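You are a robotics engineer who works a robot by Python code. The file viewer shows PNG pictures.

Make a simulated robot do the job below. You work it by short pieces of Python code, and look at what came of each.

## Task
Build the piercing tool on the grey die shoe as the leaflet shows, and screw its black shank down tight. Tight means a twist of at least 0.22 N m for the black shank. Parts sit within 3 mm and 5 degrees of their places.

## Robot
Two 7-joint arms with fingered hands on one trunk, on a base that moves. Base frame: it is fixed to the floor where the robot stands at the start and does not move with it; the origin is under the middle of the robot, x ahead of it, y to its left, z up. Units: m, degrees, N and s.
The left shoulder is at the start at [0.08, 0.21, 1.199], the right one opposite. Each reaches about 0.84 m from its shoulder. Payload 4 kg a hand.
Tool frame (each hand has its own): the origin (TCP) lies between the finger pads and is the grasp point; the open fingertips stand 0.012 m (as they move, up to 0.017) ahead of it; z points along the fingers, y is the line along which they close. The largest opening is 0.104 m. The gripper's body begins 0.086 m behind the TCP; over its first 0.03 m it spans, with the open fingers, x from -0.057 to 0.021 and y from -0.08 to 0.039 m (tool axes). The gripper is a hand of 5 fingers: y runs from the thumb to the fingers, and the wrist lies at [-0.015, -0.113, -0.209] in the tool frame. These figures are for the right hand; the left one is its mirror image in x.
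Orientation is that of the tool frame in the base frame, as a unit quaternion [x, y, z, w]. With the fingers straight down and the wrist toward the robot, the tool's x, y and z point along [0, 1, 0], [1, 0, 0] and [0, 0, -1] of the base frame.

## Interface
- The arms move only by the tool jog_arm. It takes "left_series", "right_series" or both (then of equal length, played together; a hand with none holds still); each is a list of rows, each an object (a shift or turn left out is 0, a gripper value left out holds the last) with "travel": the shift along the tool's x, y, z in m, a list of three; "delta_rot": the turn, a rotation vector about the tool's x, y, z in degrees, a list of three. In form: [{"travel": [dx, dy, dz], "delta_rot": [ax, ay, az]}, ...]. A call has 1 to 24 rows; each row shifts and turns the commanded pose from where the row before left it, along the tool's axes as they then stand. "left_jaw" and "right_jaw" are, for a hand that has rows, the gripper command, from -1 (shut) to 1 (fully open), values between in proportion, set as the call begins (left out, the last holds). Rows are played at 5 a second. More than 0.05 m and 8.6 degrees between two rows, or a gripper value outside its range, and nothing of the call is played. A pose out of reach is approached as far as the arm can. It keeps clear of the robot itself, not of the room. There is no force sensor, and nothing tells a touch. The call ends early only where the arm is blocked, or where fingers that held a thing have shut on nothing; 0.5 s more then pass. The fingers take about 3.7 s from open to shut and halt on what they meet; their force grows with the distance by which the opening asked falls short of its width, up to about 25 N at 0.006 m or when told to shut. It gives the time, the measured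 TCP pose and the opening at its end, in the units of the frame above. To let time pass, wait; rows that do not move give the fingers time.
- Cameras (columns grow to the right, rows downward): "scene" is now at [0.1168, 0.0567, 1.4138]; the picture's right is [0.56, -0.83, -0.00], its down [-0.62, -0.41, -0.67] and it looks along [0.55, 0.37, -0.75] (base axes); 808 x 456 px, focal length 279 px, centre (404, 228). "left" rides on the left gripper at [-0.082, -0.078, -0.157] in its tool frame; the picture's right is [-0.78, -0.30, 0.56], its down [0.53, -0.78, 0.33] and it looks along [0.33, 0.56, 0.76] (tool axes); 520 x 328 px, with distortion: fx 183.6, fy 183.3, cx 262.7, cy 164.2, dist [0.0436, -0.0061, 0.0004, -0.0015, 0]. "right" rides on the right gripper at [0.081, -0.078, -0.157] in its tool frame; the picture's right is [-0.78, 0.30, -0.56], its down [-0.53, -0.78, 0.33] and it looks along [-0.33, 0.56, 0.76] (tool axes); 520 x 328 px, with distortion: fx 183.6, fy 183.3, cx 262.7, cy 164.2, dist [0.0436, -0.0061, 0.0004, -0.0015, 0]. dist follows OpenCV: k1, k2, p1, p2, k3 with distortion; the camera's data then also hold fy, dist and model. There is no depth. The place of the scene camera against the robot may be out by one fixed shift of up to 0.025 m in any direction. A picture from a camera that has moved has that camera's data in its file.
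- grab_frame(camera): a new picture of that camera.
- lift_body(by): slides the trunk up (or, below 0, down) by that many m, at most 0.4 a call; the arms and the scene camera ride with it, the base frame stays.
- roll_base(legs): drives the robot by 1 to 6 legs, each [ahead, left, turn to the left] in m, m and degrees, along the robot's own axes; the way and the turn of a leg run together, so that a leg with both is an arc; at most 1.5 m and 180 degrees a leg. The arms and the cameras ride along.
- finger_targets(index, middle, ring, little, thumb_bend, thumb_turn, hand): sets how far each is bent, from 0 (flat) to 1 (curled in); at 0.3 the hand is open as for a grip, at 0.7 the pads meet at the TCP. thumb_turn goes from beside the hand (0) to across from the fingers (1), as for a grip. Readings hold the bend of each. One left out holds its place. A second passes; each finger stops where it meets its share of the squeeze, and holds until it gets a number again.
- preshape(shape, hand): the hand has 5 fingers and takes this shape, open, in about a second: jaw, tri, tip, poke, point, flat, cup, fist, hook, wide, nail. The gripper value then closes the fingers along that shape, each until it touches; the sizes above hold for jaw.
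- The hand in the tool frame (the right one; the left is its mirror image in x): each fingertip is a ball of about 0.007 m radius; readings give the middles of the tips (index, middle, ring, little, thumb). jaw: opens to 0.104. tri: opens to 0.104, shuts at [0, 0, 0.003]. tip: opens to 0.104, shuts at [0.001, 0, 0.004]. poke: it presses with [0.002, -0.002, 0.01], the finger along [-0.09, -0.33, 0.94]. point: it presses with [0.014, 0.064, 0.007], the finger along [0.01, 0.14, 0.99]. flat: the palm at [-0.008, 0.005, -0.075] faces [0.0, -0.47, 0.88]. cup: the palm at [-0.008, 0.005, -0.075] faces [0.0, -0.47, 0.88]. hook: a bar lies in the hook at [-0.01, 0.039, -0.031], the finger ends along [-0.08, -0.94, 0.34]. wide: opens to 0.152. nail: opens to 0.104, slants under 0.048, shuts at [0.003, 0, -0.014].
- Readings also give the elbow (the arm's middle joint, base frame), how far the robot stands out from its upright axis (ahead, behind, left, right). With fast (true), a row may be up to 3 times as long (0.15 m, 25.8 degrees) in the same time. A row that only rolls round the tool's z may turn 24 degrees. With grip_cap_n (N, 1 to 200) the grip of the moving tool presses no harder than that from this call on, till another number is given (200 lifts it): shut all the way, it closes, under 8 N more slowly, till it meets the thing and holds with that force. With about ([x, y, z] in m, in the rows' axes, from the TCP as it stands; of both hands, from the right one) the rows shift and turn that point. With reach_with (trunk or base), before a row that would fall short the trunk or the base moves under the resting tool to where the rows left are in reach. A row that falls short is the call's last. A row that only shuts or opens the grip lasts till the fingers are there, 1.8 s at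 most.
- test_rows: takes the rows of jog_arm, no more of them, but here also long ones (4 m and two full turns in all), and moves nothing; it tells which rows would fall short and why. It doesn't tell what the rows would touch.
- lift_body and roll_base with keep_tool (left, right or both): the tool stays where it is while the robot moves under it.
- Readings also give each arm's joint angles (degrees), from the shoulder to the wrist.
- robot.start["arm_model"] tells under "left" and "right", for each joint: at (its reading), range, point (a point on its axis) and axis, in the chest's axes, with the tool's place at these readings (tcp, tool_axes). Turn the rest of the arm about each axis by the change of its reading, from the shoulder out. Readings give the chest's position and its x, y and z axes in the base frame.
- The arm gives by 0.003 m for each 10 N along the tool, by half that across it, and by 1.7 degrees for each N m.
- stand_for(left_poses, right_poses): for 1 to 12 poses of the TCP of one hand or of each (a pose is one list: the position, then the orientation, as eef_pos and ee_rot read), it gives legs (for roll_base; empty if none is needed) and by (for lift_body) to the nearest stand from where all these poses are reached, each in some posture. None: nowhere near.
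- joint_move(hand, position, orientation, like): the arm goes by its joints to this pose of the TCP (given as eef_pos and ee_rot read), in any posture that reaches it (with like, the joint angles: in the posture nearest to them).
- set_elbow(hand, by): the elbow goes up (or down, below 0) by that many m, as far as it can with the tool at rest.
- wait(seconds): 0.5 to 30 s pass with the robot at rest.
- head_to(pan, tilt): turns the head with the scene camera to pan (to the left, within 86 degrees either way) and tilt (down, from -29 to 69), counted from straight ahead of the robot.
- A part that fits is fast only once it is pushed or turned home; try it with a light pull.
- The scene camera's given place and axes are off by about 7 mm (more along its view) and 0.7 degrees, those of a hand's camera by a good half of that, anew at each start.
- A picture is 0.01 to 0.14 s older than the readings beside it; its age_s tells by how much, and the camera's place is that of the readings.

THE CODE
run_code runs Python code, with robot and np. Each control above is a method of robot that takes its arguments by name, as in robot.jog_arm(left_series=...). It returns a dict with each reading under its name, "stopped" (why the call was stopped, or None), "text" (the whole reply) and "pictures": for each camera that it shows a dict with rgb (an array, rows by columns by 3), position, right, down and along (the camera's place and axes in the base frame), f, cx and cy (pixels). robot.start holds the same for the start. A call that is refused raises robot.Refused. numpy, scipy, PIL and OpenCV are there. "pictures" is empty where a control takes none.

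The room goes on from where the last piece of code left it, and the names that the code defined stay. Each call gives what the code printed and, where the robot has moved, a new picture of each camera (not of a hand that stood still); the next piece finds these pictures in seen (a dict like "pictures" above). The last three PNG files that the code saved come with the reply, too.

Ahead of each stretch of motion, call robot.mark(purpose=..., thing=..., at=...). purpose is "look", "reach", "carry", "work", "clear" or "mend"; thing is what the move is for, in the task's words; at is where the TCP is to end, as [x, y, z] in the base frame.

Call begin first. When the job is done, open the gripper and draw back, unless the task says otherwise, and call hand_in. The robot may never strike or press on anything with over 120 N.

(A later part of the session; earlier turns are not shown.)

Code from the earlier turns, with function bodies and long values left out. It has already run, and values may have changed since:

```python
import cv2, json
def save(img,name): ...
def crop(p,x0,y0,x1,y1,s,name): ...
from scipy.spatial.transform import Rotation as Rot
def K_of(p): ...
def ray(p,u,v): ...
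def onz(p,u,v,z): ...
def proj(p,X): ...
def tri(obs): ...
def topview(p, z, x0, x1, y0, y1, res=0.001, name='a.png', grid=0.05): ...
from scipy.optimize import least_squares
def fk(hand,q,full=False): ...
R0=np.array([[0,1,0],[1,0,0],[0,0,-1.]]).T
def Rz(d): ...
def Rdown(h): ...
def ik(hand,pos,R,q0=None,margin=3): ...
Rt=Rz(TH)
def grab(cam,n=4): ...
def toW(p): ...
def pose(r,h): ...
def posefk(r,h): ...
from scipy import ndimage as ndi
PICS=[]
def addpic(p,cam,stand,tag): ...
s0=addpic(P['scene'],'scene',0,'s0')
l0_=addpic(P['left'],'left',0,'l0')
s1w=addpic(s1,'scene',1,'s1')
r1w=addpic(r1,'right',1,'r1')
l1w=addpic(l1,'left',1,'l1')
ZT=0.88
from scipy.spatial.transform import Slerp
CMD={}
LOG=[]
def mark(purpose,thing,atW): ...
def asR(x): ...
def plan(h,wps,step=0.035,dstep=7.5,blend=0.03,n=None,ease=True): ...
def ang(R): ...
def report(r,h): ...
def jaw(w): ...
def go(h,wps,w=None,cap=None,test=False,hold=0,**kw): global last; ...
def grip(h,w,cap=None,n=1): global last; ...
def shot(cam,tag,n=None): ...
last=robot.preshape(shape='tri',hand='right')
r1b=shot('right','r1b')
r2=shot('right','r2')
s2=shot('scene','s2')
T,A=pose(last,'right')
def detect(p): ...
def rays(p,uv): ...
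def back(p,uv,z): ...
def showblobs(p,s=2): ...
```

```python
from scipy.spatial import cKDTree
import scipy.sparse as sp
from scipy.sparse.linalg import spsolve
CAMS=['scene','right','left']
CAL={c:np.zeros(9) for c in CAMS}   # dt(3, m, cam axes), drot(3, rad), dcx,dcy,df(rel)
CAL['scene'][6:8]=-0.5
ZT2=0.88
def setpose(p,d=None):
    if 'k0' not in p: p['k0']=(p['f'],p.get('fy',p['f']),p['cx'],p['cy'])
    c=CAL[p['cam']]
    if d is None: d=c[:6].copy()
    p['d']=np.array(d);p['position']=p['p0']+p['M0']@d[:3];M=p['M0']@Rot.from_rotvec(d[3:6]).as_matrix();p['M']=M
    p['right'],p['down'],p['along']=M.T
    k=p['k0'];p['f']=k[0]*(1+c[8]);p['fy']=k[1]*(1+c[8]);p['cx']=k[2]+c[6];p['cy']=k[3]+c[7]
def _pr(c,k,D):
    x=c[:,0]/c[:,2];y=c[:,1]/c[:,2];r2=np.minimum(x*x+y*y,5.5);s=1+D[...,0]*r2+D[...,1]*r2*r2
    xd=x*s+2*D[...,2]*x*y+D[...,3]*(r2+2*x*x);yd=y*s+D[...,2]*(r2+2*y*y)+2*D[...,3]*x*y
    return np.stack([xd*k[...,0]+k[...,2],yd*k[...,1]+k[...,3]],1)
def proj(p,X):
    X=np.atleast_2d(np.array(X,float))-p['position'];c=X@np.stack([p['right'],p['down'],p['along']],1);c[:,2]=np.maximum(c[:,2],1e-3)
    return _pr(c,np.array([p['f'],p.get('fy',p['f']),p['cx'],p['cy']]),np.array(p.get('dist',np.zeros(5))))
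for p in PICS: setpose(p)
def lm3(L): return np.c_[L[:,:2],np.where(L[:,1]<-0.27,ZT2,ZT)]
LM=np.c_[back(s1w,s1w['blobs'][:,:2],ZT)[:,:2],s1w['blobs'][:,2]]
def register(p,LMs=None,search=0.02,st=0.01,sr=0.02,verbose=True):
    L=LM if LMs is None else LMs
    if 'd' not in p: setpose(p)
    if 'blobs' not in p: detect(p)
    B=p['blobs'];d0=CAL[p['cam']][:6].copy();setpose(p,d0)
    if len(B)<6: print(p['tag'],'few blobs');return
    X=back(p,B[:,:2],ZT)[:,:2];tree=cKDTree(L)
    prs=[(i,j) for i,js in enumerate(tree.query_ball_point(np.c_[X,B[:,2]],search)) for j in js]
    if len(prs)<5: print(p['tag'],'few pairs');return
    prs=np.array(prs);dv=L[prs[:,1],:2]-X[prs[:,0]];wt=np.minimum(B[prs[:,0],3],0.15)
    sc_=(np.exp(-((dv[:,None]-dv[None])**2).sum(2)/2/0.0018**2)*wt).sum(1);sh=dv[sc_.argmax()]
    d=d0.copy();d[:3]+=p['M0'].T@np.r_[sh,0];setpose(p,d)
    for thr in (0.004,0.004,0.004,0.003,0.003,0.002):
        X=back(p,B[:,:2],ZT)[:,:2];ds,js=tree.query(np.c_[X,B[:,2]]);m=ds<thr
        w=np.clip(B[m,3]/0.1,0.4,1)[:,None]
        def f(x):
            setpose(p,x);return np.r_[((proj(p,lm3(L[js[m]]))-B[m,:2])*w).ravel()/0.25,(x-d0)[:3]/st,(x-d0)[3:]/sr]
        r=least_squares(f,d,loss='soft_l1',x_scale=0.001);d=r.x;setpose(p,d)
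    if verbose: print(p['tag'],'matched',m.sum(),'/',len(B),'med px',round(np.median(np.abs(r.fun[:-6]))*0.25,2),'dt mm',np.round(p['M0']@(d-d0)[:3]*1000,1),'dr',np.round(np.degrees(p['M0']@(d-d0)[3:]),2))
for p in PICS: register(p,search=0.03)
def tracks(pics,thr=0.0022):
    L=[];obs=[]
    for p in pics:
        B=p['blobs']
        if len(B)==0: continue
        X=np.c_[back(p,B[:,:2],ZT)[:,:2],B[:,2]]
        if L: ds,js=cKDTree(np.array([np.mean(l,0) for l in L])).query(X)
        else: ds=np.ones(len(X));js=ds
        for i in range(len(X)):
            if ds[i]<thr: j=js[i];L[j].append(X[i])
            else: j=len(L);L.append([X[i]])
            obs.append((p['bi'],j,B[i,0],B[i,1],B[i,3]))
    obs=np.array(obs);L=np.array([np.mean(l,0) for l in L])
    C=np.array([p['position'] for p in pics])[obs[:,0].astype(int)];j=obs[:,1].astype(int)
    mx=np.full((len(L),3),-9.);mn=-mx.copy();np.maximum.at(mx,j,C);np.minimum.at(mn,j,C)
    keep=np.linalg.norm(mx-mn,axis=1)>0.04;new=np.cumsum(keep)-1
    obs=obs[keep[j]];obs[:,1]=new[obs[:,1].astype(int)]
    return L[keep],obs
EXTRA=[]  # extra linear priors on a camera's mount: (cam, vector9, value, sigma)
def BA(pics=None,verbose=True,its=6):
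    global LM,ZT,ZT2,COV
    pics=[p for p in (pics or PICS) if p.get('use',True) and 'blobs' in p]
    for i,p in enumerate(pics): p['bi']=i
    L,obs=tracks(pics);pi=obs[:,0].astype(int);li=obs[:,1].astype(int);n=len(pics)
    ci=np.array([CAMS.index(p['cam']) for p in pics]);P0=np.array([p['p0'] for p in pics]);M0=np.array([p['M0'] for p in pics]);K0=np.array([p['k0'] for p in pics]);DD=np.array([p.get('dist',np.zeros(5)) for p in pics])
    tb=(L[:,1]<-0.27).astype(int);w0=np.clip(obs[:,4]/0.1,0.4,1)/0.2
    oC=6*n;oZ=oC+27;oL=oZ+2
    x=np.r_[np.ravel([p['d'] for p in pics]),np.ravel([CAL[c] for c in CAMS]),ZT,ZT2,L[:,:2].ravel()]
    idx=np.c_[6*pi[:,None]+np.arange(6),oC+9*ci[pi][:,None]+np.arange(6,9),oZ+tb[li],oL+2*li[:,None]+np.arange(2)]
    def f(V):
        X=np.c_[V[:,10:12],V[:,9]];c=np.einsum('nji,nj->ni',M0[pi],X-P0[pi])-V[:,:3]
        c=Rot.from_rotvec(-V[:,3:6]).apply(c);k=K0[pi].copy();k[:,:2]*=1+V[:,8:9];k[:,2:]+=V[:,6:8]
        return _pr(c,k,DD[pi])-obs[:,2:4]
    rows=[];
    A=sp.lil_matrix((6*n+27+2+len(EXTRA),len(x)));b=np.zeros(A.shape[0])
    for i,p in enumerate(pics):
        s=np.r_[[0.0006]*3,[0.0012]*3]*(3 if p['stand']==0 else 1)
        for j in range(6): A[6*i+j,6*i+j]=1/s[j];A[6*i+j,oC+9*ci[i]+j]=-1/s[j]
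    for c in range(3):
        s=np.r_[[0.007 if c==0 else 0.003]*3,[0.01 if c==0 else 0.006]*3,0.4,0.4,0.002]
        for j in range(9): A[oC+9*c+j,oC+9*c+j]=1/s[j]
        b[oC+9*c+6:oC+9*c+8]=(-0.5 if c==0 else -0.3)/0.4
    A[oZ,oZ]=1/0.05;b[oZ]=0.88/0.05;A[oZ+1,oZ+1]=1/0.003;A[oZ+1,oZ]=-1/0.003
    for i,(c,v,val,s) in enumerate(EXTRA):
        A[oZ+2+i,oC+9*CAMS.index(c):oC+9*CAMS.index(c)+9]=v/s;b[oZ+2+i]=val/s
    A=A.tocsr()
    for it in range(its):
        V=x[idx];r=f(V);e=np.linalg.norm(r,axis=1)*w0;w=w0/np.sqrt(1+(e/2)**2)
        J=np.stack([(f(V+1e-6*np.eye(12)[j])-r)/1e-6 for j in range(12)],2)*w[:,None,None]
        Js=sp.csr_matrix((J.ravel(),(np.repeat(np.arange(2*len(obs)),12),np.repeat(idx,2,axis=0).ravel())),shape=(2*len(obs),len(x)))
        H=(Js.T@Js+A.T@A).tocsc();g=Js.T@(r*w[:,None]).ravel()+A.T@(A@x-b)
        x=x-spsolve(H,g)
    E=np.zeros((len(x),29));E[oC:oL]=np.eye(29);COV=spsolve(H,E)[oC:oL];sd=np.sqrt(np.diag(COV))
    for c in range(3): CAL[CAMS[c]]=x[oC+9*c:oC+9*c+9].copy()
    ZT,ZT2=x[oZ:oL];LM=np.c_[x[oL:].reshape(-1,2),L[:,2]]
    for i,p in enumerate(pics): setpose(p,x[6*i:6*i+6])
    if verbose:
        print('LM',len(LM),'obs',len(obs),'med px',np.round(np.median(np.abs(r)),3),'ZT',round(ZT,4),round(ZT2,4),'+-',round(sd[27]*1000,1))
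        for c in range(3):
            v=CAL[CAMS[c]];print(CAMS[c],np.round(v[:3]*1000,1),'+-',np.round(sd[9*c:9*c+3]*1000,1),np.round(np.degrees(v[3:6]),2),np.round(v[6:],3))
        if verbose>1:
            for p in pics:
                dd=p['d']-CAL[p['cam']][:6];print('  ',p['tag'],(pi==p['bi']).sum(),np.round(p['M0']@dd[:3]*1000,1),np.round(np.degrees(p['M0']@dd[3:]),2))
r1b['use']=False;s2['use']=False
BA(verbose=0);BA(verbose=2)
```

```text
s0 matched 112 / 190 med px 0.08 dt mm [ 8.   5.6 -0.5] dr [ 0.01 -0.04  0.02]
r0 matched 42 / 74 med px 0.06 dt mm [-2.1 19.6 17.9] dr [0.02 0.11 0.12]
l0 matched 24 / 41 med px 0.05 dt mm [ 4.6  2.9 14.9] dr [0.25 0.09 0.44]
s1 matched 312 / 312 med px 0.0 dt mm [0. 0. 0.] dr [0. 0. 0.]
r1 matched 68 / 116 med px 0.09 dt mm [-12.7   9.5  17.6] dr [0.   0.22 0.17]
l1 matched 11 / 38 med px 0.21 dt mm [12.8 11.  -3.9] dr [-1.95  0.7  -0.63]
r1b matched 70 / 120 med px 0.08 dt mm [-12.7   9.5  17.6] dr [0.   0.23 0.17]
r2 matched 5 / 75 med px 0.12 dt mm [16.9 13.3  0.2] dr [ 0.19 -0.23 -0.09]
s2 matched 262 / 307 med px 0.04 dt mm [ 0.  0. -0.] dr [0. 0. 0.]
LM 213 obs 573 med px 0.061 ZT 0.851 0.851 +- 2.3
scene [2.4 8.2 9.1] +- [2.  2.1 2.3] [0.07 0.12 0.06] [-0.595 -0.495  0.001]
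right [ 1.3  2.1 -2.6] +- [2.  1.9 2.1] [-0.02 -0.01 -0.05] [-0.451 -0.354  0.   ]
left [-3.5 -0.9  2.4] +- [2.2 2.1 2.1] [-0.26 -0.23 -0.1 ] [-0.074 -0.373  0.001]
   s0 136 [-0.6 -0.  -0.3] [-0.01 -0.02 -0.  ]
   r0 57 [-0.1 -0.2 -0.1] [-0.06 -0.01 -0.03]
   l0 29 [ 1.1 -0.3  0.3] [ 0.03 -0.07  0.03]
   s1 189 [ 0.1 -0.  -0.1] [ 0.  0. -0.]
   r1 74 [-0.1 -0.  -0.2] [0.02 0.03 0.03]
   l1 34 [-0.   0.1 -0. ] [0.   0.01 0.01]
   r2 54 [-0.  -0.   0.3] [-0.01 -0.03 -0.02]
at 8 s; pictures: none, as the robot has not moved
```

```python
for p in (r1b,s2): register(p,search=0.005)
def view(p,X,half,s,curves=(),gain=1.0,gamma=1.0):
    c=proj(p,X)[0] if len(X)==3 else np.array(X)
    hx,hy=(half,half) if np.isscalar(half) else half
    x0,y0=int(c[0]-hx),int(c[1]-hy)
    M=np.array([[s,0,(-x0+.5)*s-.5],[0,s,(-y0+.5)*s-.5]],float)
    im=cv2.warpAffine(p['flt'],M,(int(2*hx*s),int(2*hy*s)),flags=cv2.INTER_CUBIC)
    im=np.ascontiguousarray(np.clip(255*np.clip(im*gain/255,0,1)**gamma,0,255).astype(np.uint8))
    for cv_ in curves:
        uv=(proj(p,cv_)-[x0,y0]+.5)*s-.5
        for u,v in uv:
            if abs(u)<9999 and abs(v)<9999: cv2.circle(im,(int(round(u)),int(round(v))),1,(255,255,0),-1)
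    cv2.putText(im,'%s %d,%d x%g'%(p['tag'],x0,y0,s),(3,12),0,0.4,(255,255,255),1)
    return im
def circ(c,r,n=24,ax=(0,0,1)):
    ax=np.array(ax,float);ax/=np.linalg.norm(ax);e1=np.cross(ax,[0.3,1,0.1]);e1/=np.linalg.norm(e1);e2=np.cross(ax,e1);t=np.arange(n)*2*np.pi/n
    return np.array(c)+r*(np.cos(t)[:,None]*e1+np.sin(t)[:,None]*e2)
def ball(p,c,r=0.007): return circ(c,r,24,c-p['position'])
def orth(M): U,_,V=np.linalg.svd(M);return U@V
CT={'right':[np.array([0.0812,-0.0780,-0.1570]),orth(np.array([[-0.7765,0.2960,-0.5563],[-0.5345,-0.7772,0.3322],[-0.3340,0.5553,0.7616]]).T)],
    'left':[np.array([-0.0812,-0.0780,-0.1568]),orth(np.array([[-0.7765,-0.2960,0.5563],[0.5345,-0.7772,0.3322],[0.3340,0.5553,0.7616]]).T)]}
def tcp(p):
    "true tool pose from the registered hand picture"
    c=CAL[p['cam']];Mn=p['M']@Rot.from_rotvec(-c[3:6]).as_matrix();pn=p['position']-Mn@c[:3]
    t,M=CT[p['cam']];A=Mn@M.T;return pn-A@t,A
ims=[]
for ph,ps in((r1b,s1w),(r2,s2)):
    T,A=tcp(ph);print(T,ang(A));tips=T+np.array(ph['read']['right_fingertips'])[[0,1,4]]@A.T
    ims.append(np.hstack([view(q,t,22,8,[ball(q,x) for x in tips],gamma=0.7) for q in (ph,ps) for t in (tips[:2].mean(0),tips[2])]))
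save(np.vstack(ims),'a.png')
```

```text
r1b matched 74 / 120 med px 0.04 dt mm [ 0.1 -0.2 -0.2] dr [0.05 0.06 0.03]
s2 matched 161 / 307 med px 0.06 dt mm [-0.   0.  -0.1] dr [ 0. -0. -0.]
[ 0.7877 -0.1265  1.1319] [-0.01 -0.01  0.06]
[ 0.5348 -0.113   0.9756] [ 8.51  0.05 -0.02]
at 8 s; pictures: a.png
```

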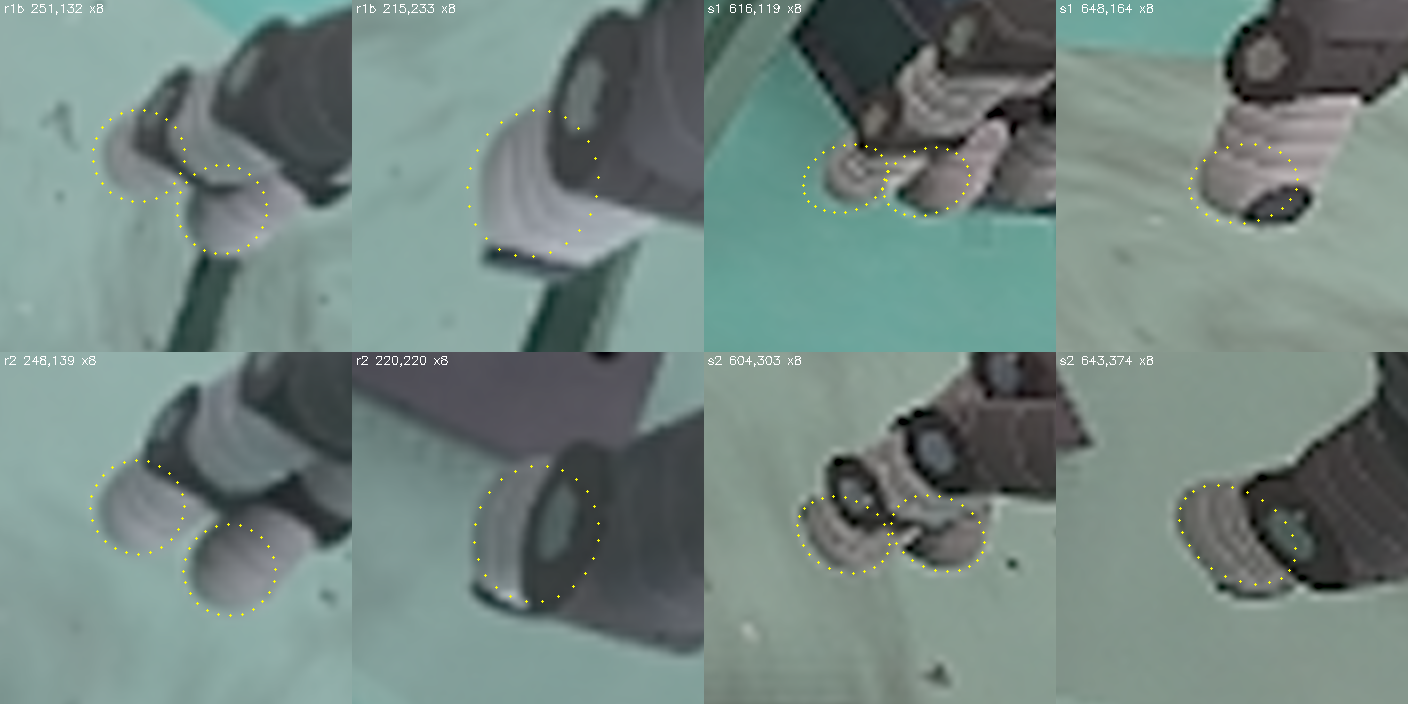

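```python
def ring(c,r,n=24,R=np.eye(3),a0=0,a1=360):
    t=np.radians(a0+(np.arange(n)+.5)*(a1-a0)/n)
    return np.array(c)+r*np.c_[np.cos(t),np.sin(t),0*t]@R.T,np.c_[-np.sin(t),np.cos(t),0*t]@R.T
def seg(a,b,n=12,m=0.08):
    a=np.array(a);b=np.array(b);t=np.linspace(m,1-m,n)[:,None];return a+(b-a)*t,np.tile((b-a)/np.linalg.norm(b-a),(n,1))
def cat(l): return np.vstack([a for a,b in l]),np.vstack([b for a,b in l])
def sil(p,a,b,r,n=12,sides=(1,-1),m=0.02):
    a=np.array(a,float);b=np.array(b,float);ax=(b-a)/np.linalg.norm(b-a);v=p['position']-a;v-=ax*(v@ax);D=np.linalg.norm(v);v/=D;w=np.cross(ax,v)
    return cat([seg(a+o,b+o,n,m) for o in [r*(v*r/D+s*w*np.sqrt(1-(r/D)**2)) for s in sides]])
def nearring(p,c,r,R=np.eye(3),n=16,half=80,off=0):
    v=R.T@(p['position']-np.array(c));a=np.degrees(np.arctan2(v[1],v[0]))+off;return ring(c,r,n,R,a-half,a+half)
def edges(p,X,T,search):
    if 'spl' not in p: p['spl']=[ndi.spline_filter(cv2.GaussianBlur(p['flt'][...,c],(0,0),0.5),3,output=np.float32) for c in range(3)]
    uv=proj(p,X);t=proj(p,X+T*1e-4)-uv;t/=np.linalg.norm(t,axis=1)[:,None]+1e-12;nn=np.c_[t[:,1],-t[:,0]]
    s=np.arange(-search-.5,search+.51,0.125);Q=uv[:,None]+nn[:,None]*s[None,:,None]
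    I=np.stack([ndi.map_coordinates(c,[Q[...,1],Q[...,0]],order=3,prefilter=False,mode='nearest') for c in p['spl']],2)
    G=np.linalg.norm(np.gradient(I,0.125,axis=1),axis=2)
    pk=np.zeros_like(G);pk[:,2:-2]=G[:,2:-2]*((G[:,2:-2]>=G[:,1:-3])&(G[:,2:-2]>G[:,3:-1]))
    k=(pk*np.exp(-0.5*(s/(search*0.8))**2)).argmax(1).clip(1,len(s)-2);i=np.arange(len(k))
    a,b,c=G[i,k-1],G[i,k],G[i,k+1];off=s[k]+0.125*np.clip(0.5*(a-c)/(a-2*b+c-1e-9),-1,1)
    H,W=p['rgb'].shape[:2];ok=(pk[i,k]>3)&(uv[:,0]>2)&(uv[:,0]<W-3)&(uv[:,1]>2)&(uv[:,1]<H-3)
    return uv+nn*off[:,None],nn,np.clip(b/12,0,1)*ok
def fit(model,x0,pics,sig,searches=(3,2,1.2,1.2),show=None,s=None,gamma=0.7,verbose=True):
    x0=np.array(x0,float);sig=np.array(sig,float);fr=sig>0;x=x0.copy()
    def full(z): y=x0.copy();y[fr]=x0[fr]+z*sig[fr];return y
    z=np.zeros(fr.sum())
    for se in searches:
        E=[edges(p,*model(x,p),se) for p in pics]
        def f(z):
            y=full(z);return np.concatenate([((proj(p,model(y,p)[0])-e)*nn).sum(1)*w/0.25 for p,(e,nn,w) in zip(pics,E)]+[z])
        r=least_squares(f,z,loss='cauchy',f_scale=se*0.8,diff_step=None);z=r.x;x=full(z)
    sd=np.zeros(len(x));sd[fr]=np.sqrt(np.diag(np.linalg.pinv(r.jac.T@r.jac)))*sig[fr]
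    if verbose:
        print(' x',np.round(x*1000,2),'\n sd',np.round(sd*1000,2),'med px',[round(float(np.median(np.abs(((proj(p,model(x,p)[0])-e)*nn).sum(1))[w>0])),2) if (w>0).any() else None for p,(e,nn,w) in zip(pics,E)])
    if show:
        ims=[]
        for p in pics:
            X=model(x,p)[0];uv=proj(p,X);H,W=p['rgb'].shape[:2];uv=np.clip(uv,0,[W,H]);hf=int(np.ptp(uv,axis=0).max()/2+10);sz=min(700,1560//len(pics))
            im=view(p,(uv.max(0)+uv.min(0))/2,hf,sz/2/hf,[X],gamma=gamma);ims.append(cv2.resize(im,(sz,sz)))
        save(np.hstack(ims),show)
    return x
def RV(v): return Rot.from_rotvec(v).as_matrix()
def plate_model(x,p):
    # x: cx,cy,ztop,yaw,halfL,halfW, then (offset,radius) pairs ; long axis = local y
    c=x[:3];R=RV([0,0,x[3]]);L,W=x[4:6];cs=[c+R@np.array(v) for v in([W,L,0],[-W,L,0],[-W,-L,0],[W,-L,0])]
    l=[seg(cs[i],cs[(i+1)%4],10 if i%2==0 else 20) for i in range(4)]
    l+=[ring(c+R@np.array([0,o,0]),r,20) for o,r in x[6:].reshape(-1,2)]
    return cat(l)
def T3(*obs): 
    X,e=tri(obs);print(X,np.round(np.array(e)*1000,1));return X
def c3(u,v,s=3,x0=0,y0=0): return (u+.5)/s-.5+x0,(v+.5)/s-.5+y0
hb=[T3((r2,*c3(*a)),(s1w,*c3(*b,4,300,160))) for a,b in [((610,578),(1125,836)),((655,602),(1184,836)),((714,635),(1265,835)),((754,656),(1325,833))]]
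hu=[T3((r2,*c3(*a)),(s1w,*c3(*b,4,300,160))) for a,b in [((566,320),(851,589)),((522,333),(842,634)),((453,354),(826,702)),((394,372),(815,754))]]
hr=[T3((r1w,*c3(*a,5,0,20)),(s1w,*c3(*b,4,300,160))) for a,b in [((160,366),(528,223)),((338,274),(539,156)),((385,253),(541,138)),((425,233),(544,120)),((552,165),(553,62))]]
hs=[T3((l0_,*c3(*a)),(s1w,*c3(*b,4,300,160)),(s0,*c3(*c,4,280,120))) for a,b,c in [((800,574),(159,396),(157,254)),((909,448),(450,435),(368,290))]]
```

```text
[ 0.5409 -0.0771  0.8669] [0.2 0.2]
[ 0.5442 -0.1019  0.8682] [0.1 0.1]
[ 0.5502 -0.1386  0.8658] [0.2 0.2]
[ 0.5542 -0.1642  0.8667] [0.3 0.3]
[0.6428 0.0278 0.8641] [0.2 0.2]
[0.6175 0.0352 0.8651] [0.1 0.1]
[0.5835 0.0458 0.8642] [0.3 0.3]
[0.5586 0.0531 0.8643] [0.2 0.2]
[0.8653 0.2077 0.8692] [0.3 0.3]
[0.9283 0.2052 0.8696] [0.4 0.4]
[0.9477 0.2049 0.868 ] [0.1 0.1]
[0.9648 0.2039 0.869 ] [0.2 0.2]
[1.028  0.2015 0.87  ] [0.1 0.1]
[0.6999 0.4027 0.8752] [0.5 0.3 0.4]
[0.696  0.2381 0.877 ] [0.6 0.6 0.1]
at 8 s; pictures: none, as the robot has not moved
```

```python
def plate_init(hs,L,W,rs):
    c=(hs[0]+hs[-1])/2;d=hs[0]-hs[-1];d[2]=0;d/=np.linalg.norm(d);yaw=np.arctan2(-d[0],d[1])
    return np.r_[c,yaw,L,W,np.ravel([[(h-c)@d,r] for h,r in zip(hs,rs)])]
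def psig(x): return np.r_[[.003]*3,.03,[.004]*(len(x)-4)]
x=plate_init(hb,0.06,0.029,[.005,.012,.009,.0045]);BLK=fit(plate_model,x,[r2,s1w,l0_],psig(x),show='a.png')
x=plate_init(hu,0.06,0.029,[.005,.006,.004,.0045]);BLU=fit(plate_model,x,[r2,s1w,r1w],psig(x),show='b.png')
x=plate_init(hr,0.105,0.029,[.0105,.007,.005,.0045,.0085]);RED=fit(plate_model,x,[r1b,s1w],psig(x),show='c.png')
```

```text
x [ 547.08 -120.1   866.85  152.39   58.12   28.36   43.65    4.87   18.06   11.32  -18.2     7.93  -44.02    3.75] 
 sd [0.1  0.19 0.24 1.47 0.12 0.08 0.17 0.08 0.19 0.12 0.21 0.1  0.17 0.09] med px [0.21, 0.15, 0.19]
 x [  600.76    40.52   864.42 -1862.73    57.77    27.92    44.07     5.09    18.13     5.43   -18.15     3.05   -44.19     4.08] 
 sd [0.06 0.05 0.11 1.23 0.06 0.06 0.1  0.06 0.14 0.08 0.13 0.08 0.16 0.11] med px [0.1, 0.13, 0.1]
 x [ 947.36  204.98  868.57 1536.88  104.01   28.04   82.14   10.14   18.2     6.21    0.17    4.83  -18.      4.49  -81.78    8.38] 
 sd [0.17 0.09 0.17 1.09 0.14 0.08 0.21 0.12 0.21 0.1  0.28 0.18 0.23 0.12 0.26 0.15] med px [0.1, 0.11]
at 8 s; pictures: a.png, b.png, c.png
```

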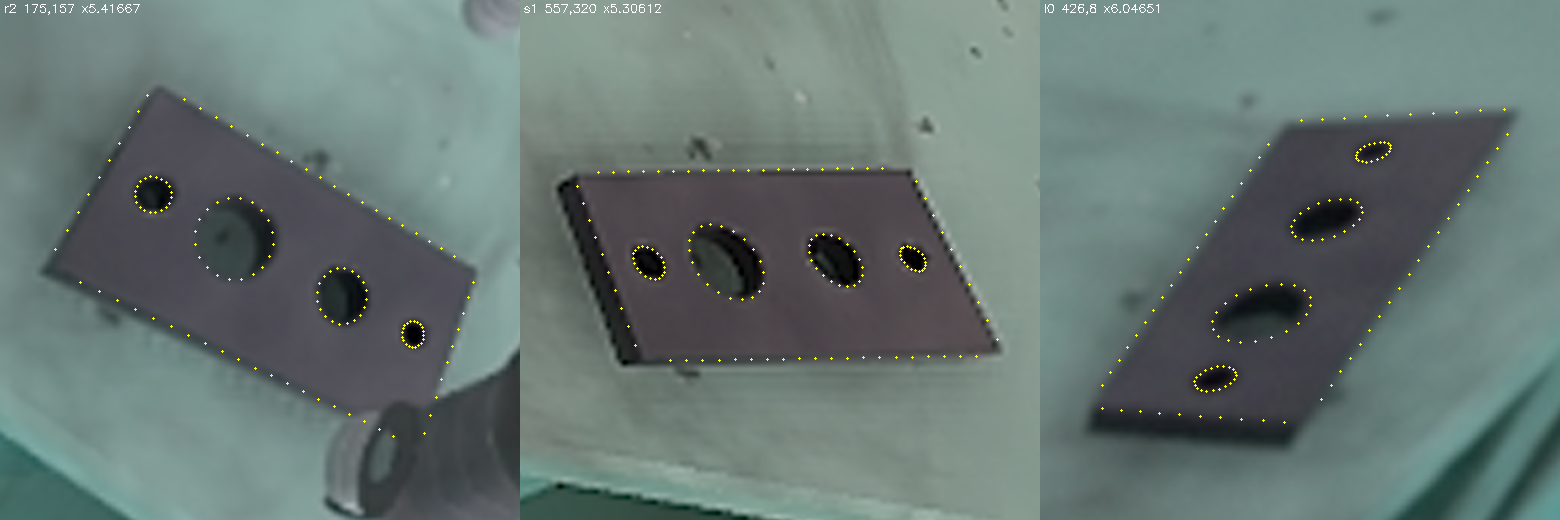

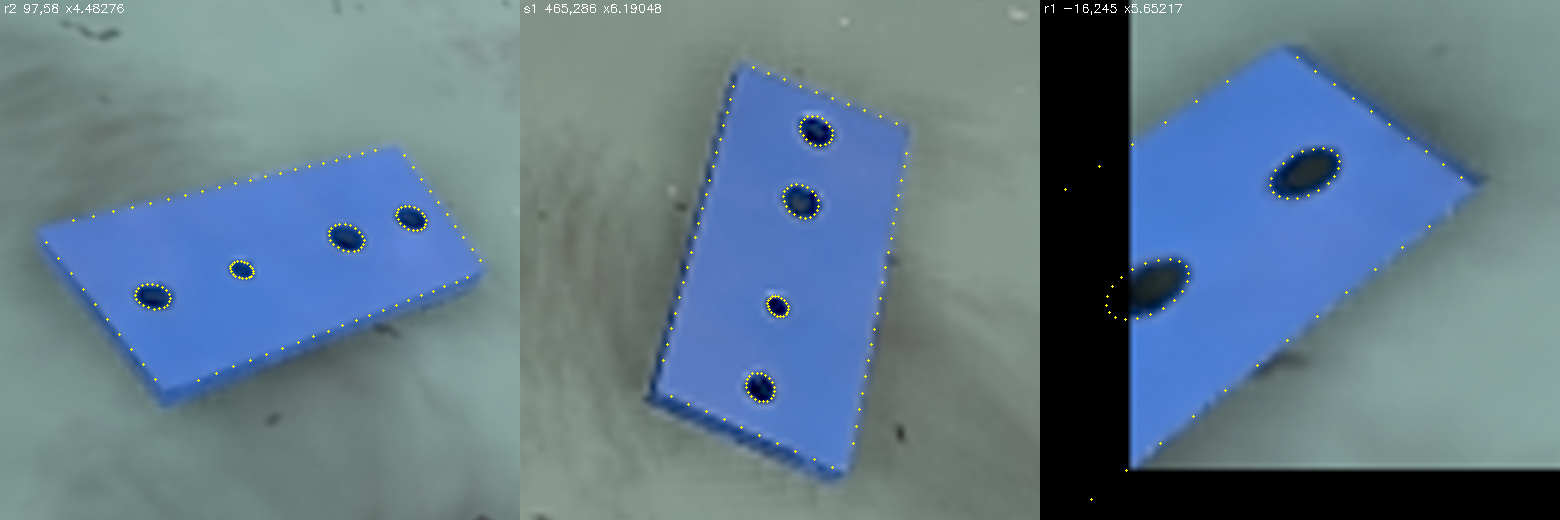

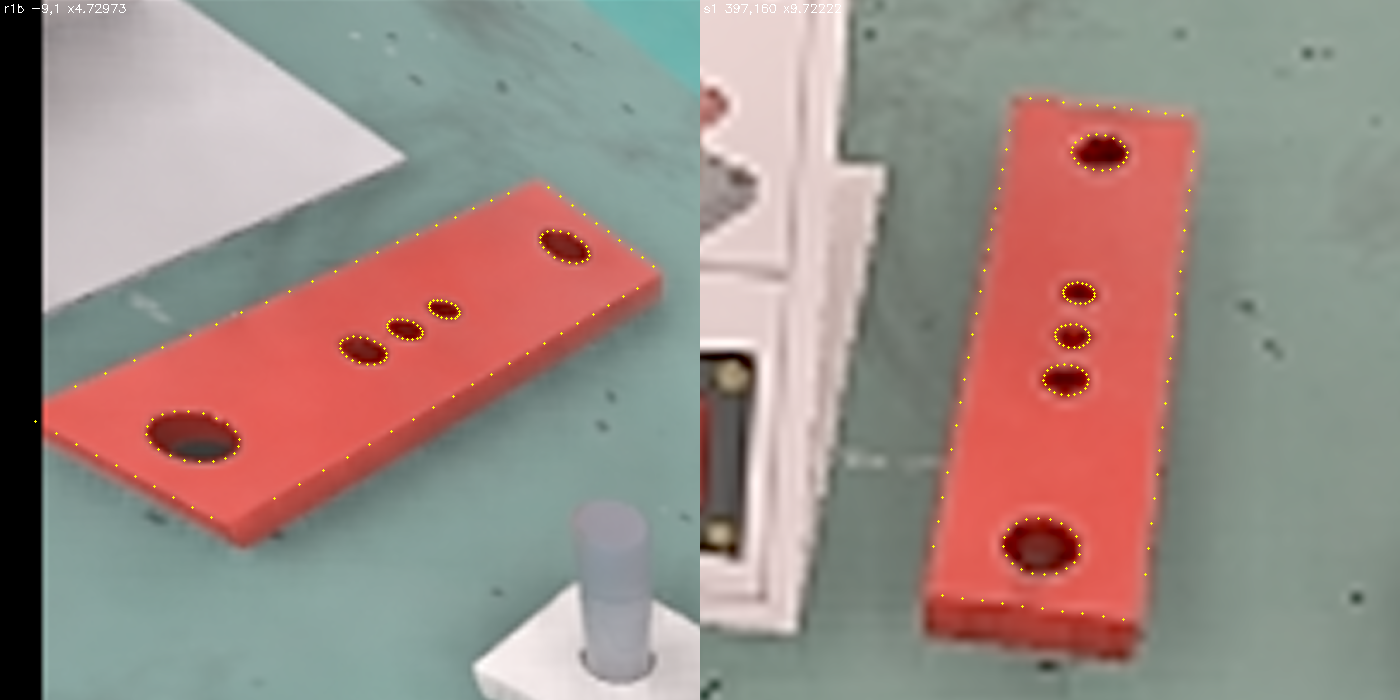

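```python
x=plate_init(hs,0.12,0.048,[.0105,.0085]);SHOE=fit(plate_model,x,[s1w,l1w,l0_,s0],psig(x),show='a.png')
def shoe(o,z=0,dx=0): return SHOE[:3]+RV([0,0,SHOE[3]])@np.array([dx,o,z])
ims=[]
for p in (s1w,l1w,s0):
    ims.append(np.hstack([view(p,shoe(o,0.015),14,12,cv_) for o,r_ in((0.044,0.0048),(-0.044,0.0038)) for cv_ in ([],[circ(shoe(o),r_),circ(shoe(o,0.035),r_)])]))
save(np.vstack(ims),'b.png')
```

```text
x [697.73 320.44 875.72 -16.15 124.86  49.87  81.68  10.17 -81.94   8.21] 
 sd [0.13 0.12 0.18 1.16 0.12 0.09 0.18 0.1  0.24 0.16] med px [0.21, 0.1, 0.24, 0.09]
at 8 s; pictures: a.png, b.png
```

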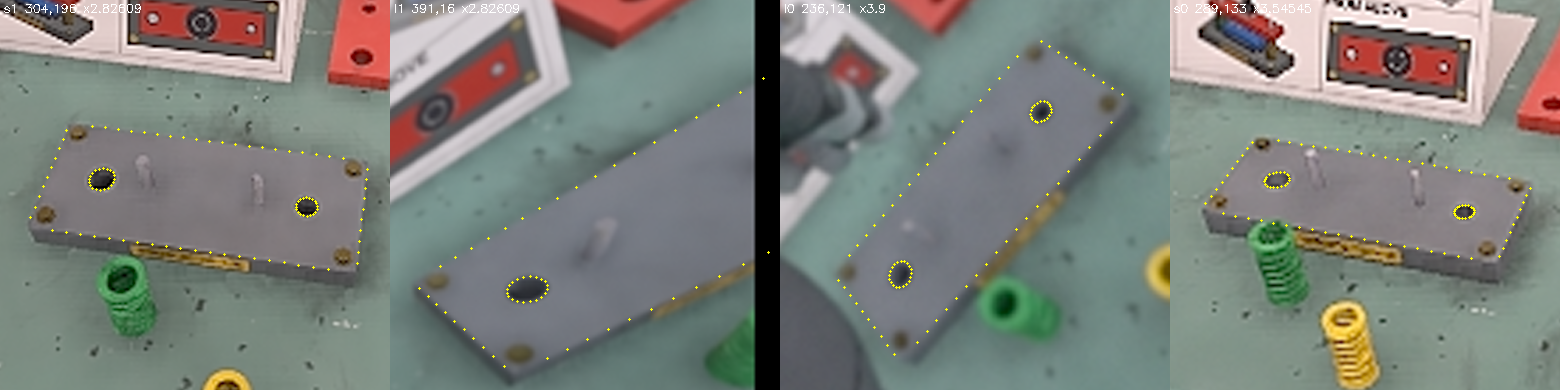

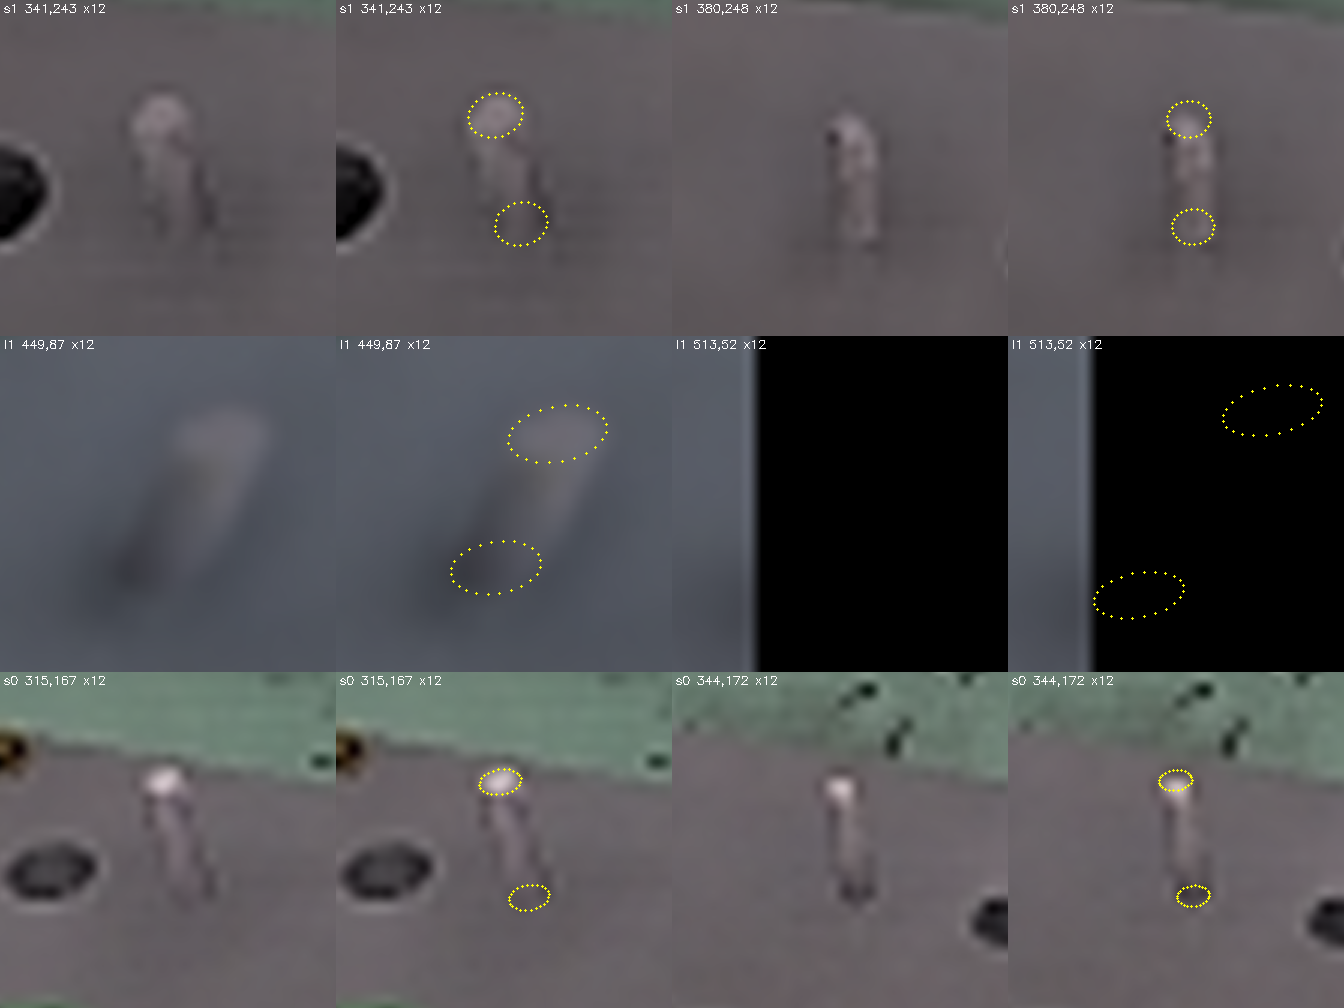

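```python
g=BLK[:3]+RV([0,0,BLK[3]])@np.array([0,-0.0005,0]);g[2]=0.866
mark('reach','black die plate',g)
go('right',[(g+[0,0,0.04],np.degrees(BLK[3])),(g,None)],w=0.07,step=0.025,blend=0.015)
r3=shot('right','r3');register(r3,search=0.006);T,A=tcp(r3);print(T,ang(A),last['right_fingertips'])
crop(r3,130,100,390,300,5,'a.png')
```

```text
right t 9.4 stop None pos [ 0.5456 -0.1208  0.8669] -cmd mm [-1.6 -0.2  0.9] ang [ 8.52 -0.09 -0.07] w 0.0703 q [96.8, -12.1, -39.6, 129.7, 27.0, -103.3, -57.0] elb [0.3206 0.0713 0.9083] chestz 1.1994
   ["right joints allow a turn about the tool's z of: [110.0, -220.0]"]
r3 matched 18 / 23 med px 0.05 dt mm [ 0.   0.3 -0.8] dr [ 0.07 -0.02 -0.03]
[ 0.5462 -0.1196  0.8673] [ 8.54  0.09 -0.02] [[0.0078, 0.0418, 0.0039], [-0.0082, 0.0421, 0.0043], [-0.0248, -0.0074, -0.055], [-0.0358, -0.0082, -0.0621], [0.0006, -0.0432, 0.0032]]
at 9 s; pictures: scene, right, a.png
```

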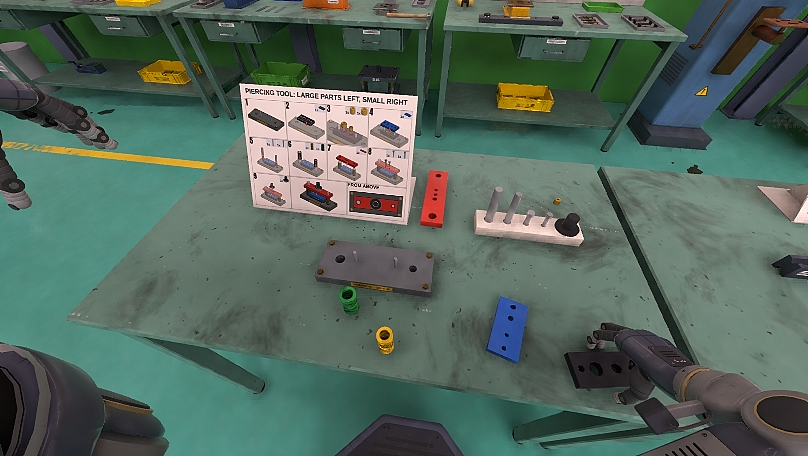

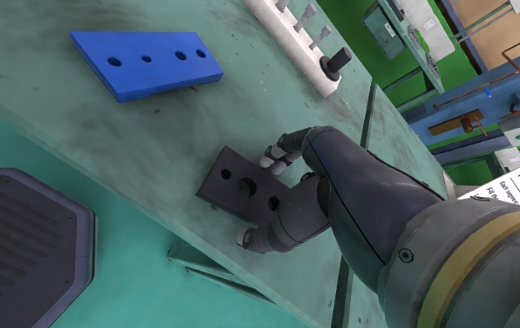

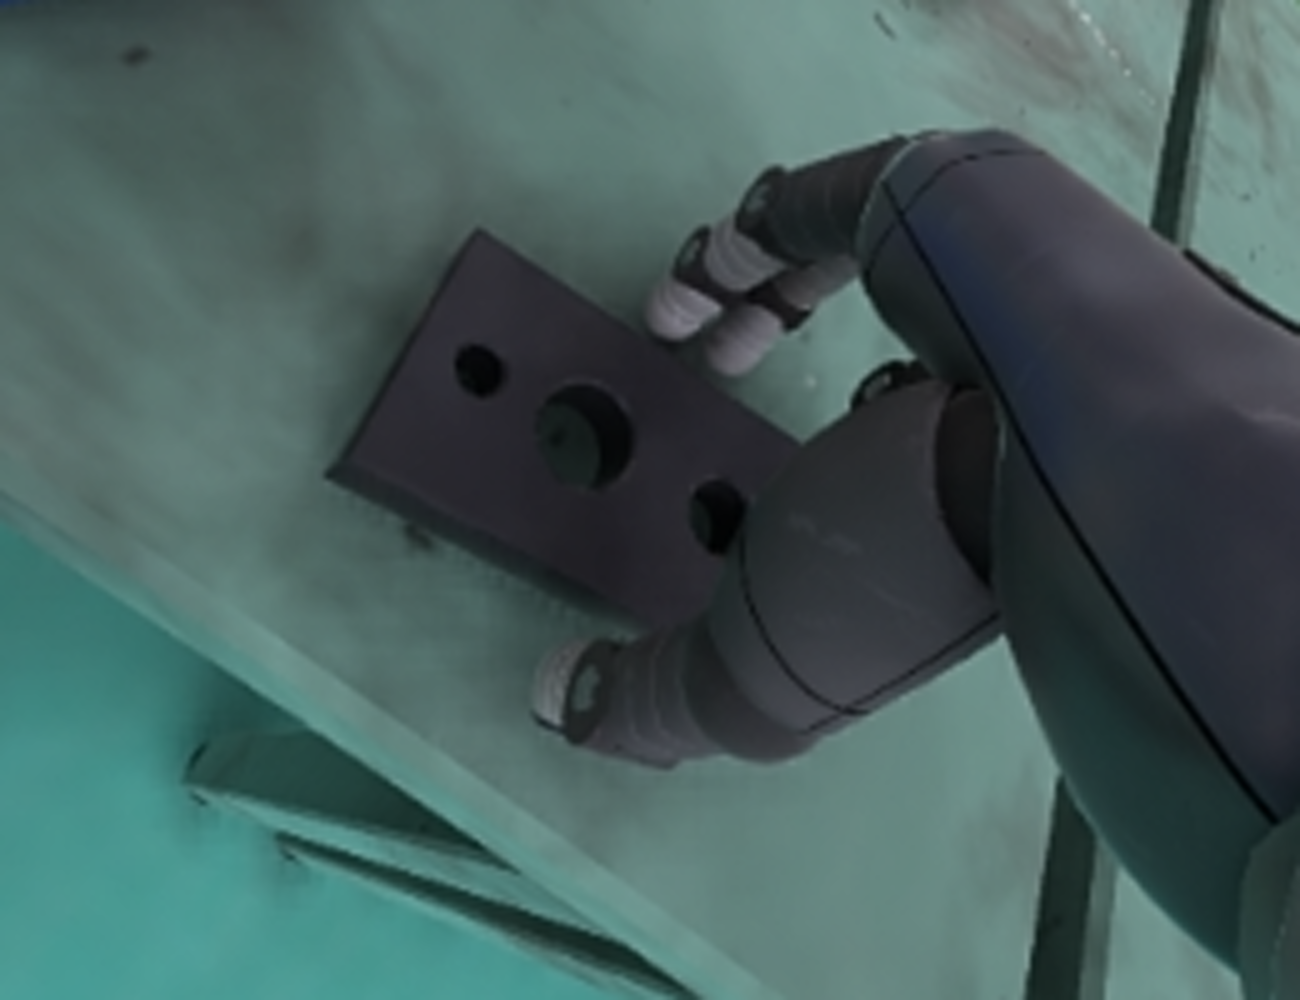

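```python
go('right',[(g+[0,0,-0.002],None)],w=0,hold=1)
print(last['right_fingertips'],last['right_bend'])
r4=shot('right','r4');register(r4,search=0.006);T,A=tcp(r4);print(T,ang(A))
GEO={'black':(0.058,0.028,0.016,[(0.044,0.005),(0.018,0.0113),(-0.018,0.008),(-0.044,0.004)]),
     'blue':(0.058,0.028,0.0135,[(0.044,0.005),(0.018,0.0054),(-0.018,0.003),(-0.044,0.004)]),
     'red':(0.104,0.028,0.018,[(0.082,0.0102),(0.018,0.0062),(0,0.0048),(-0.018,0.0045),(-0.082,0.0083)])}
HM=np.zeros((328,520),np.uint8)
cv2.fillPoly(HM,[np.array([(266,222),(274,200),(288,182),(300,170),(297,148),(305,124),(335,122),(445,192),(520,192),(520,328),(375,328),(372,295),(330,240),(290,256),(262,250),(255,228)])],1)
def handmask(p,X):
    if p['cam']=='scene': return np.zeros(len(X),bool)
    uv=proj(p,X);u=uv[:,0] if p['cam']=='right' else 528-uv[:,0]
    return HM[np.clip(uv[:,1],0,327).astype(int),np.clip(u,0,519).astype(int)]>0
def plate6(name,c0,R0_,pics,show='a.png',st=0.003,sr=(0.03,0.03,0.05),searches=(4,2,1.2,1.2),occ=None):
    L,W,H,holes=GEO[name]
    def mod0(x,p):
        c=x[:3];R=RV(x[3:6])@R0_;cs=[c+R@np.array(v) for v in([W,L,0],[-W,L,0],[-W,-L,0],[W,-L,0])]
        l=[seg(cs[i],cs[(i+1)%4],12 if i%2==0 else 24) for i in range(4)]
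        v=R0_.T@(p['position']-c0);dn=-R[:,2]*H
        for i,dd in enumerate([v[1]-L,-v[0]-W,-v[1]-L,v[0]-W]):
            if dd*H/(v@v)*p['f']>2.2: l.append(seg(cs[i]+dn,cs[(i+1)%4]+dn,8 if i%2==0 else 16))
        l+=[ring(c+R@np.array([0,o,0]),r+x[6+i],24,R) for i,(o,r) in enumerate(holes)]
        return cat(l)
    x0=np.r_[c0,0,0,0,[0]*len(holes)];ms={}
    for p in pics:
        X=mod0(x0,p)[0];ms[p['id']]=~(handmask(p,X)|(occ(p,X) if occ else False))
    def mod(x,p):
        X,T=mod0(x,p);return X[ms[p['id']]],T[ms[p['id']]]
    x=fit(mod,x0,pics,np.r_[np.ones(3)*st,sr,[0.0003]*len(holes)],searches=searches,show=show)
    R=RV(x[3:6])@R0_;print(' ',name,'top centre',x[:3],'yaw,tx,ty',np.round(Rot.from_matrix(R).as_euler('zxy',degrees=True),2));return x[:3],R
c,R=plate6('black',BLK[:3],RV([0,0,BLK[3]]),[r4])
print(A.T@(c-T))
```

```text
right t 10.2 stop None pos [ 0.5463 -0.1192  0.8654] -cmd mm [-0.9  1.4  1.4] ang [ 8.52 -0.09 -0.07] w 0.055 q [96.8, -12.5, -39.4, 129.5, 26.8, -102.8, -57.6] elb [0.32   0.0721 0.9066] chestz 1.1989
   ["right joints allow a turn about the tool's z of: [110.0, -220.0]"]
[[0.0081, 0.0334, 0.0034], [-0.0093, 0.0338, 0.0032], [-0.0248, -0.0074, -0.055], [-0.0358, -0.0082, -0.0621], [-0.0008, -0.035, 0.0034]] [0.49, 0.49, 0.95, 0.96, 0.48, 1.0]
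r4 matched 16 / 23 med px 0.06 dt mm [ 0.2 -0.   0. ] dr [-0.02  0.04 -0.04]
[ 0.5471 -0.1198  0.8651] [ 8.53  0.05 -0.07]
 x [ 548.35 -121.03  864.84  -26.69  -32.97  -11.56    0.2    -0.03   -0.12    0.  ] 
 sd [ 0.24  0.13  0.41 11.54  7.24  6.29  0.07  0.14  0.17  0.3 ] med px [0.18]
  black top centre [ 0.5484 -0.121   0.8648] yaw,tx,ty [ 8.09 -1.54 -1.88]
[-0.0014  0.0011  0.0002]
at 10 s; pictures: scene, right, a.png
```

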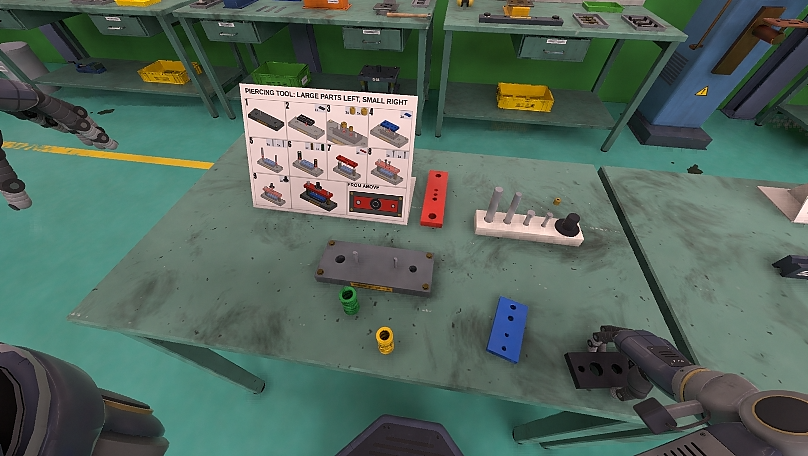

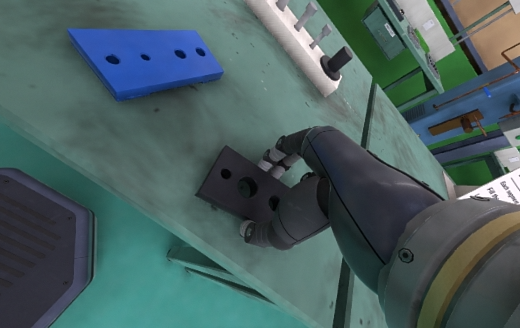

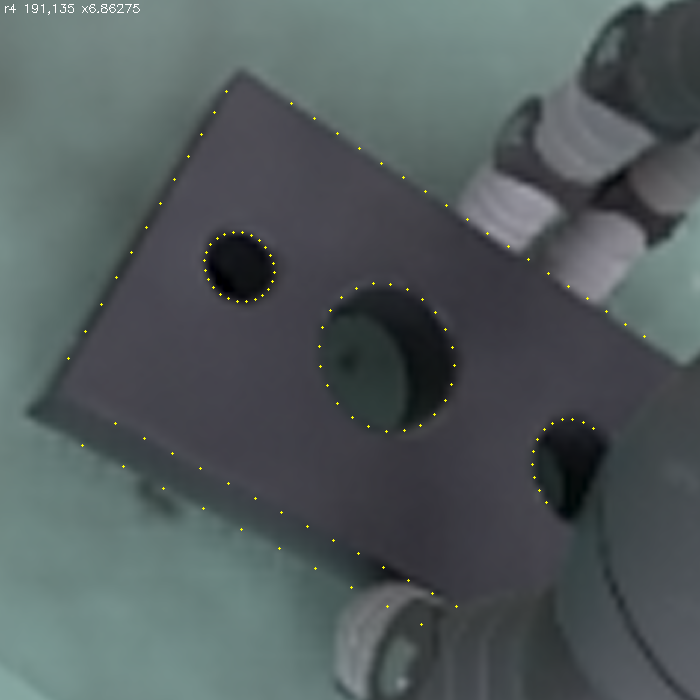

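```python
def plate6(name,c0,R0_,pics,show='a.png',st=0.003,sr=(0.03,0.03,0.05),searches=(4,2,1.2,1.2),occ=None,verbose=True):
    L,W,H,holes=GEO[name]
    def mod0(x,p):
        c=x[:3];R=RV(x[3:6])@R0_;cs=[c+R@np.array(v) for v in([W,L,0],[-W,L,0],[-W,-L,0],[W,-L,0])]
        l=[];v=R0_.T@(p['position']-c0);dn=-R[:,2]*H
        for i,dd in enumerate([v[1]-L,-v[0]-W,-v[1]-L,v[0]-W]):
            px=dd*H/(v@v)*p['f']
            if px<0.2 or (px>2.8 and name!='black'): l.append(seg(cs[i],cs[(i+1)%4],12 if i%2==0 else 24))
            if px>2.8 or (px>=0.2 and name=='black'): l.append(seg(cs[i]+dn,cs[(i+1)%4]+dn,8 if i%2==0 else 16))
        l+=[ring(c+R@np.array([0,o,0]),r+x[6+i],24,R) for i,(o,r) in enumerate(holes)]
        return cat(l)
    x0=np.r_[c0,0,0,0,[0]*len(holes)];ms={}
    for p in pics:
        X=mod0(x0,p)[0];ms[p['id']]=~(handmask(p,X)|(occ(p,X) if occ else False))
    def mod(x,p):
        X,T=mod0(x,p);return X[ms[p['id']]],T[ms[p['id']]]
    x=fit(mod,x0,pics,np.r_[np.ones(3)*st,sr,[0.0002]*len(holes)],searches=searches,show=show,verbose=verbose)
    R=RV(x[3:6])@R0_;print(' ',name,'top centre',x[:3],'yaw,tx,ty',np.round(Rot.from_matrix(R).as_euler('zxy',degrees=True),2));return x[:3],R
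BA()
for p in (r2,r3,r4): c,R=plate6('black',BLK[:3],RV([0,0,BLK[3]]),[p],st=np.array([.003,.003,0]),sr=(0,0,.05),verbose=False)
T,A=tcp(r4);INH=(A.T@(c-T),A.T@R);print(INH[0])
def tool_for(c,R,inh): A=R@inh[1].T;return c-A@inh[0],A
RS=RV([0,0,SHOE[3]])
Tg,Ag=tool_for(shoe(0,0.035+0.016+0.012),RS,INH);print(Tg,ang(Ag))
wps=[(g+[0,0,0.06],None),(Tg+[-0.03,-0.12,0.02],Ag),(Tg,Ag)]
go('right',wps,test=True)
```

```text
LM 216 obs 620 med px 0.062 ZT 0.8513 0.8513 +- 2.2
scene [2.4 8.1 9.2] +- [2.  2.1 2.2] [0.07 0.11 0.06] [-0.607 -0.482  0.001]
right [ 1.2  2.  -2.5] +- [1.9 1.9 2. ] [-0.02 -0.03 -0.03] [-0.485 -0.34  -0.   ]
left [-3.4 -1.2  2.3] +- [2.1 2.1 2.1] [-0.27 -0.23 -0.09] [-0.1   -0.384  0.001]
  black top centre [ 0.5475 -0.1203  0.8669] yaw,tx,ty [8.66 0.   0.  ]
  black top centre [ 0.5474 -0.1205  0.8669] yaw,tx,ty [8.66 0.   0.  ]
  black top centre [ 0.5474 -0.1203  0.8669] yaw,tx,ty [9. 0. 0.]
[-0.0005  0.0003 -0.0015]
[0.6975 0.321  0.9372] [-1.37  0.02 -0.1 ]
16 rows: every row is in reach
right fingertips at the last pose, as now bent (base frame): [[0.572, 0.561, 0.934], [0.577, 0.545, 0.934], [0.544, 0.517, 0.993], [0.546, 0.506, 1.0], [0.509, 0.531, 0.934]]
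at 10 s; pictures: scene, a.png
```

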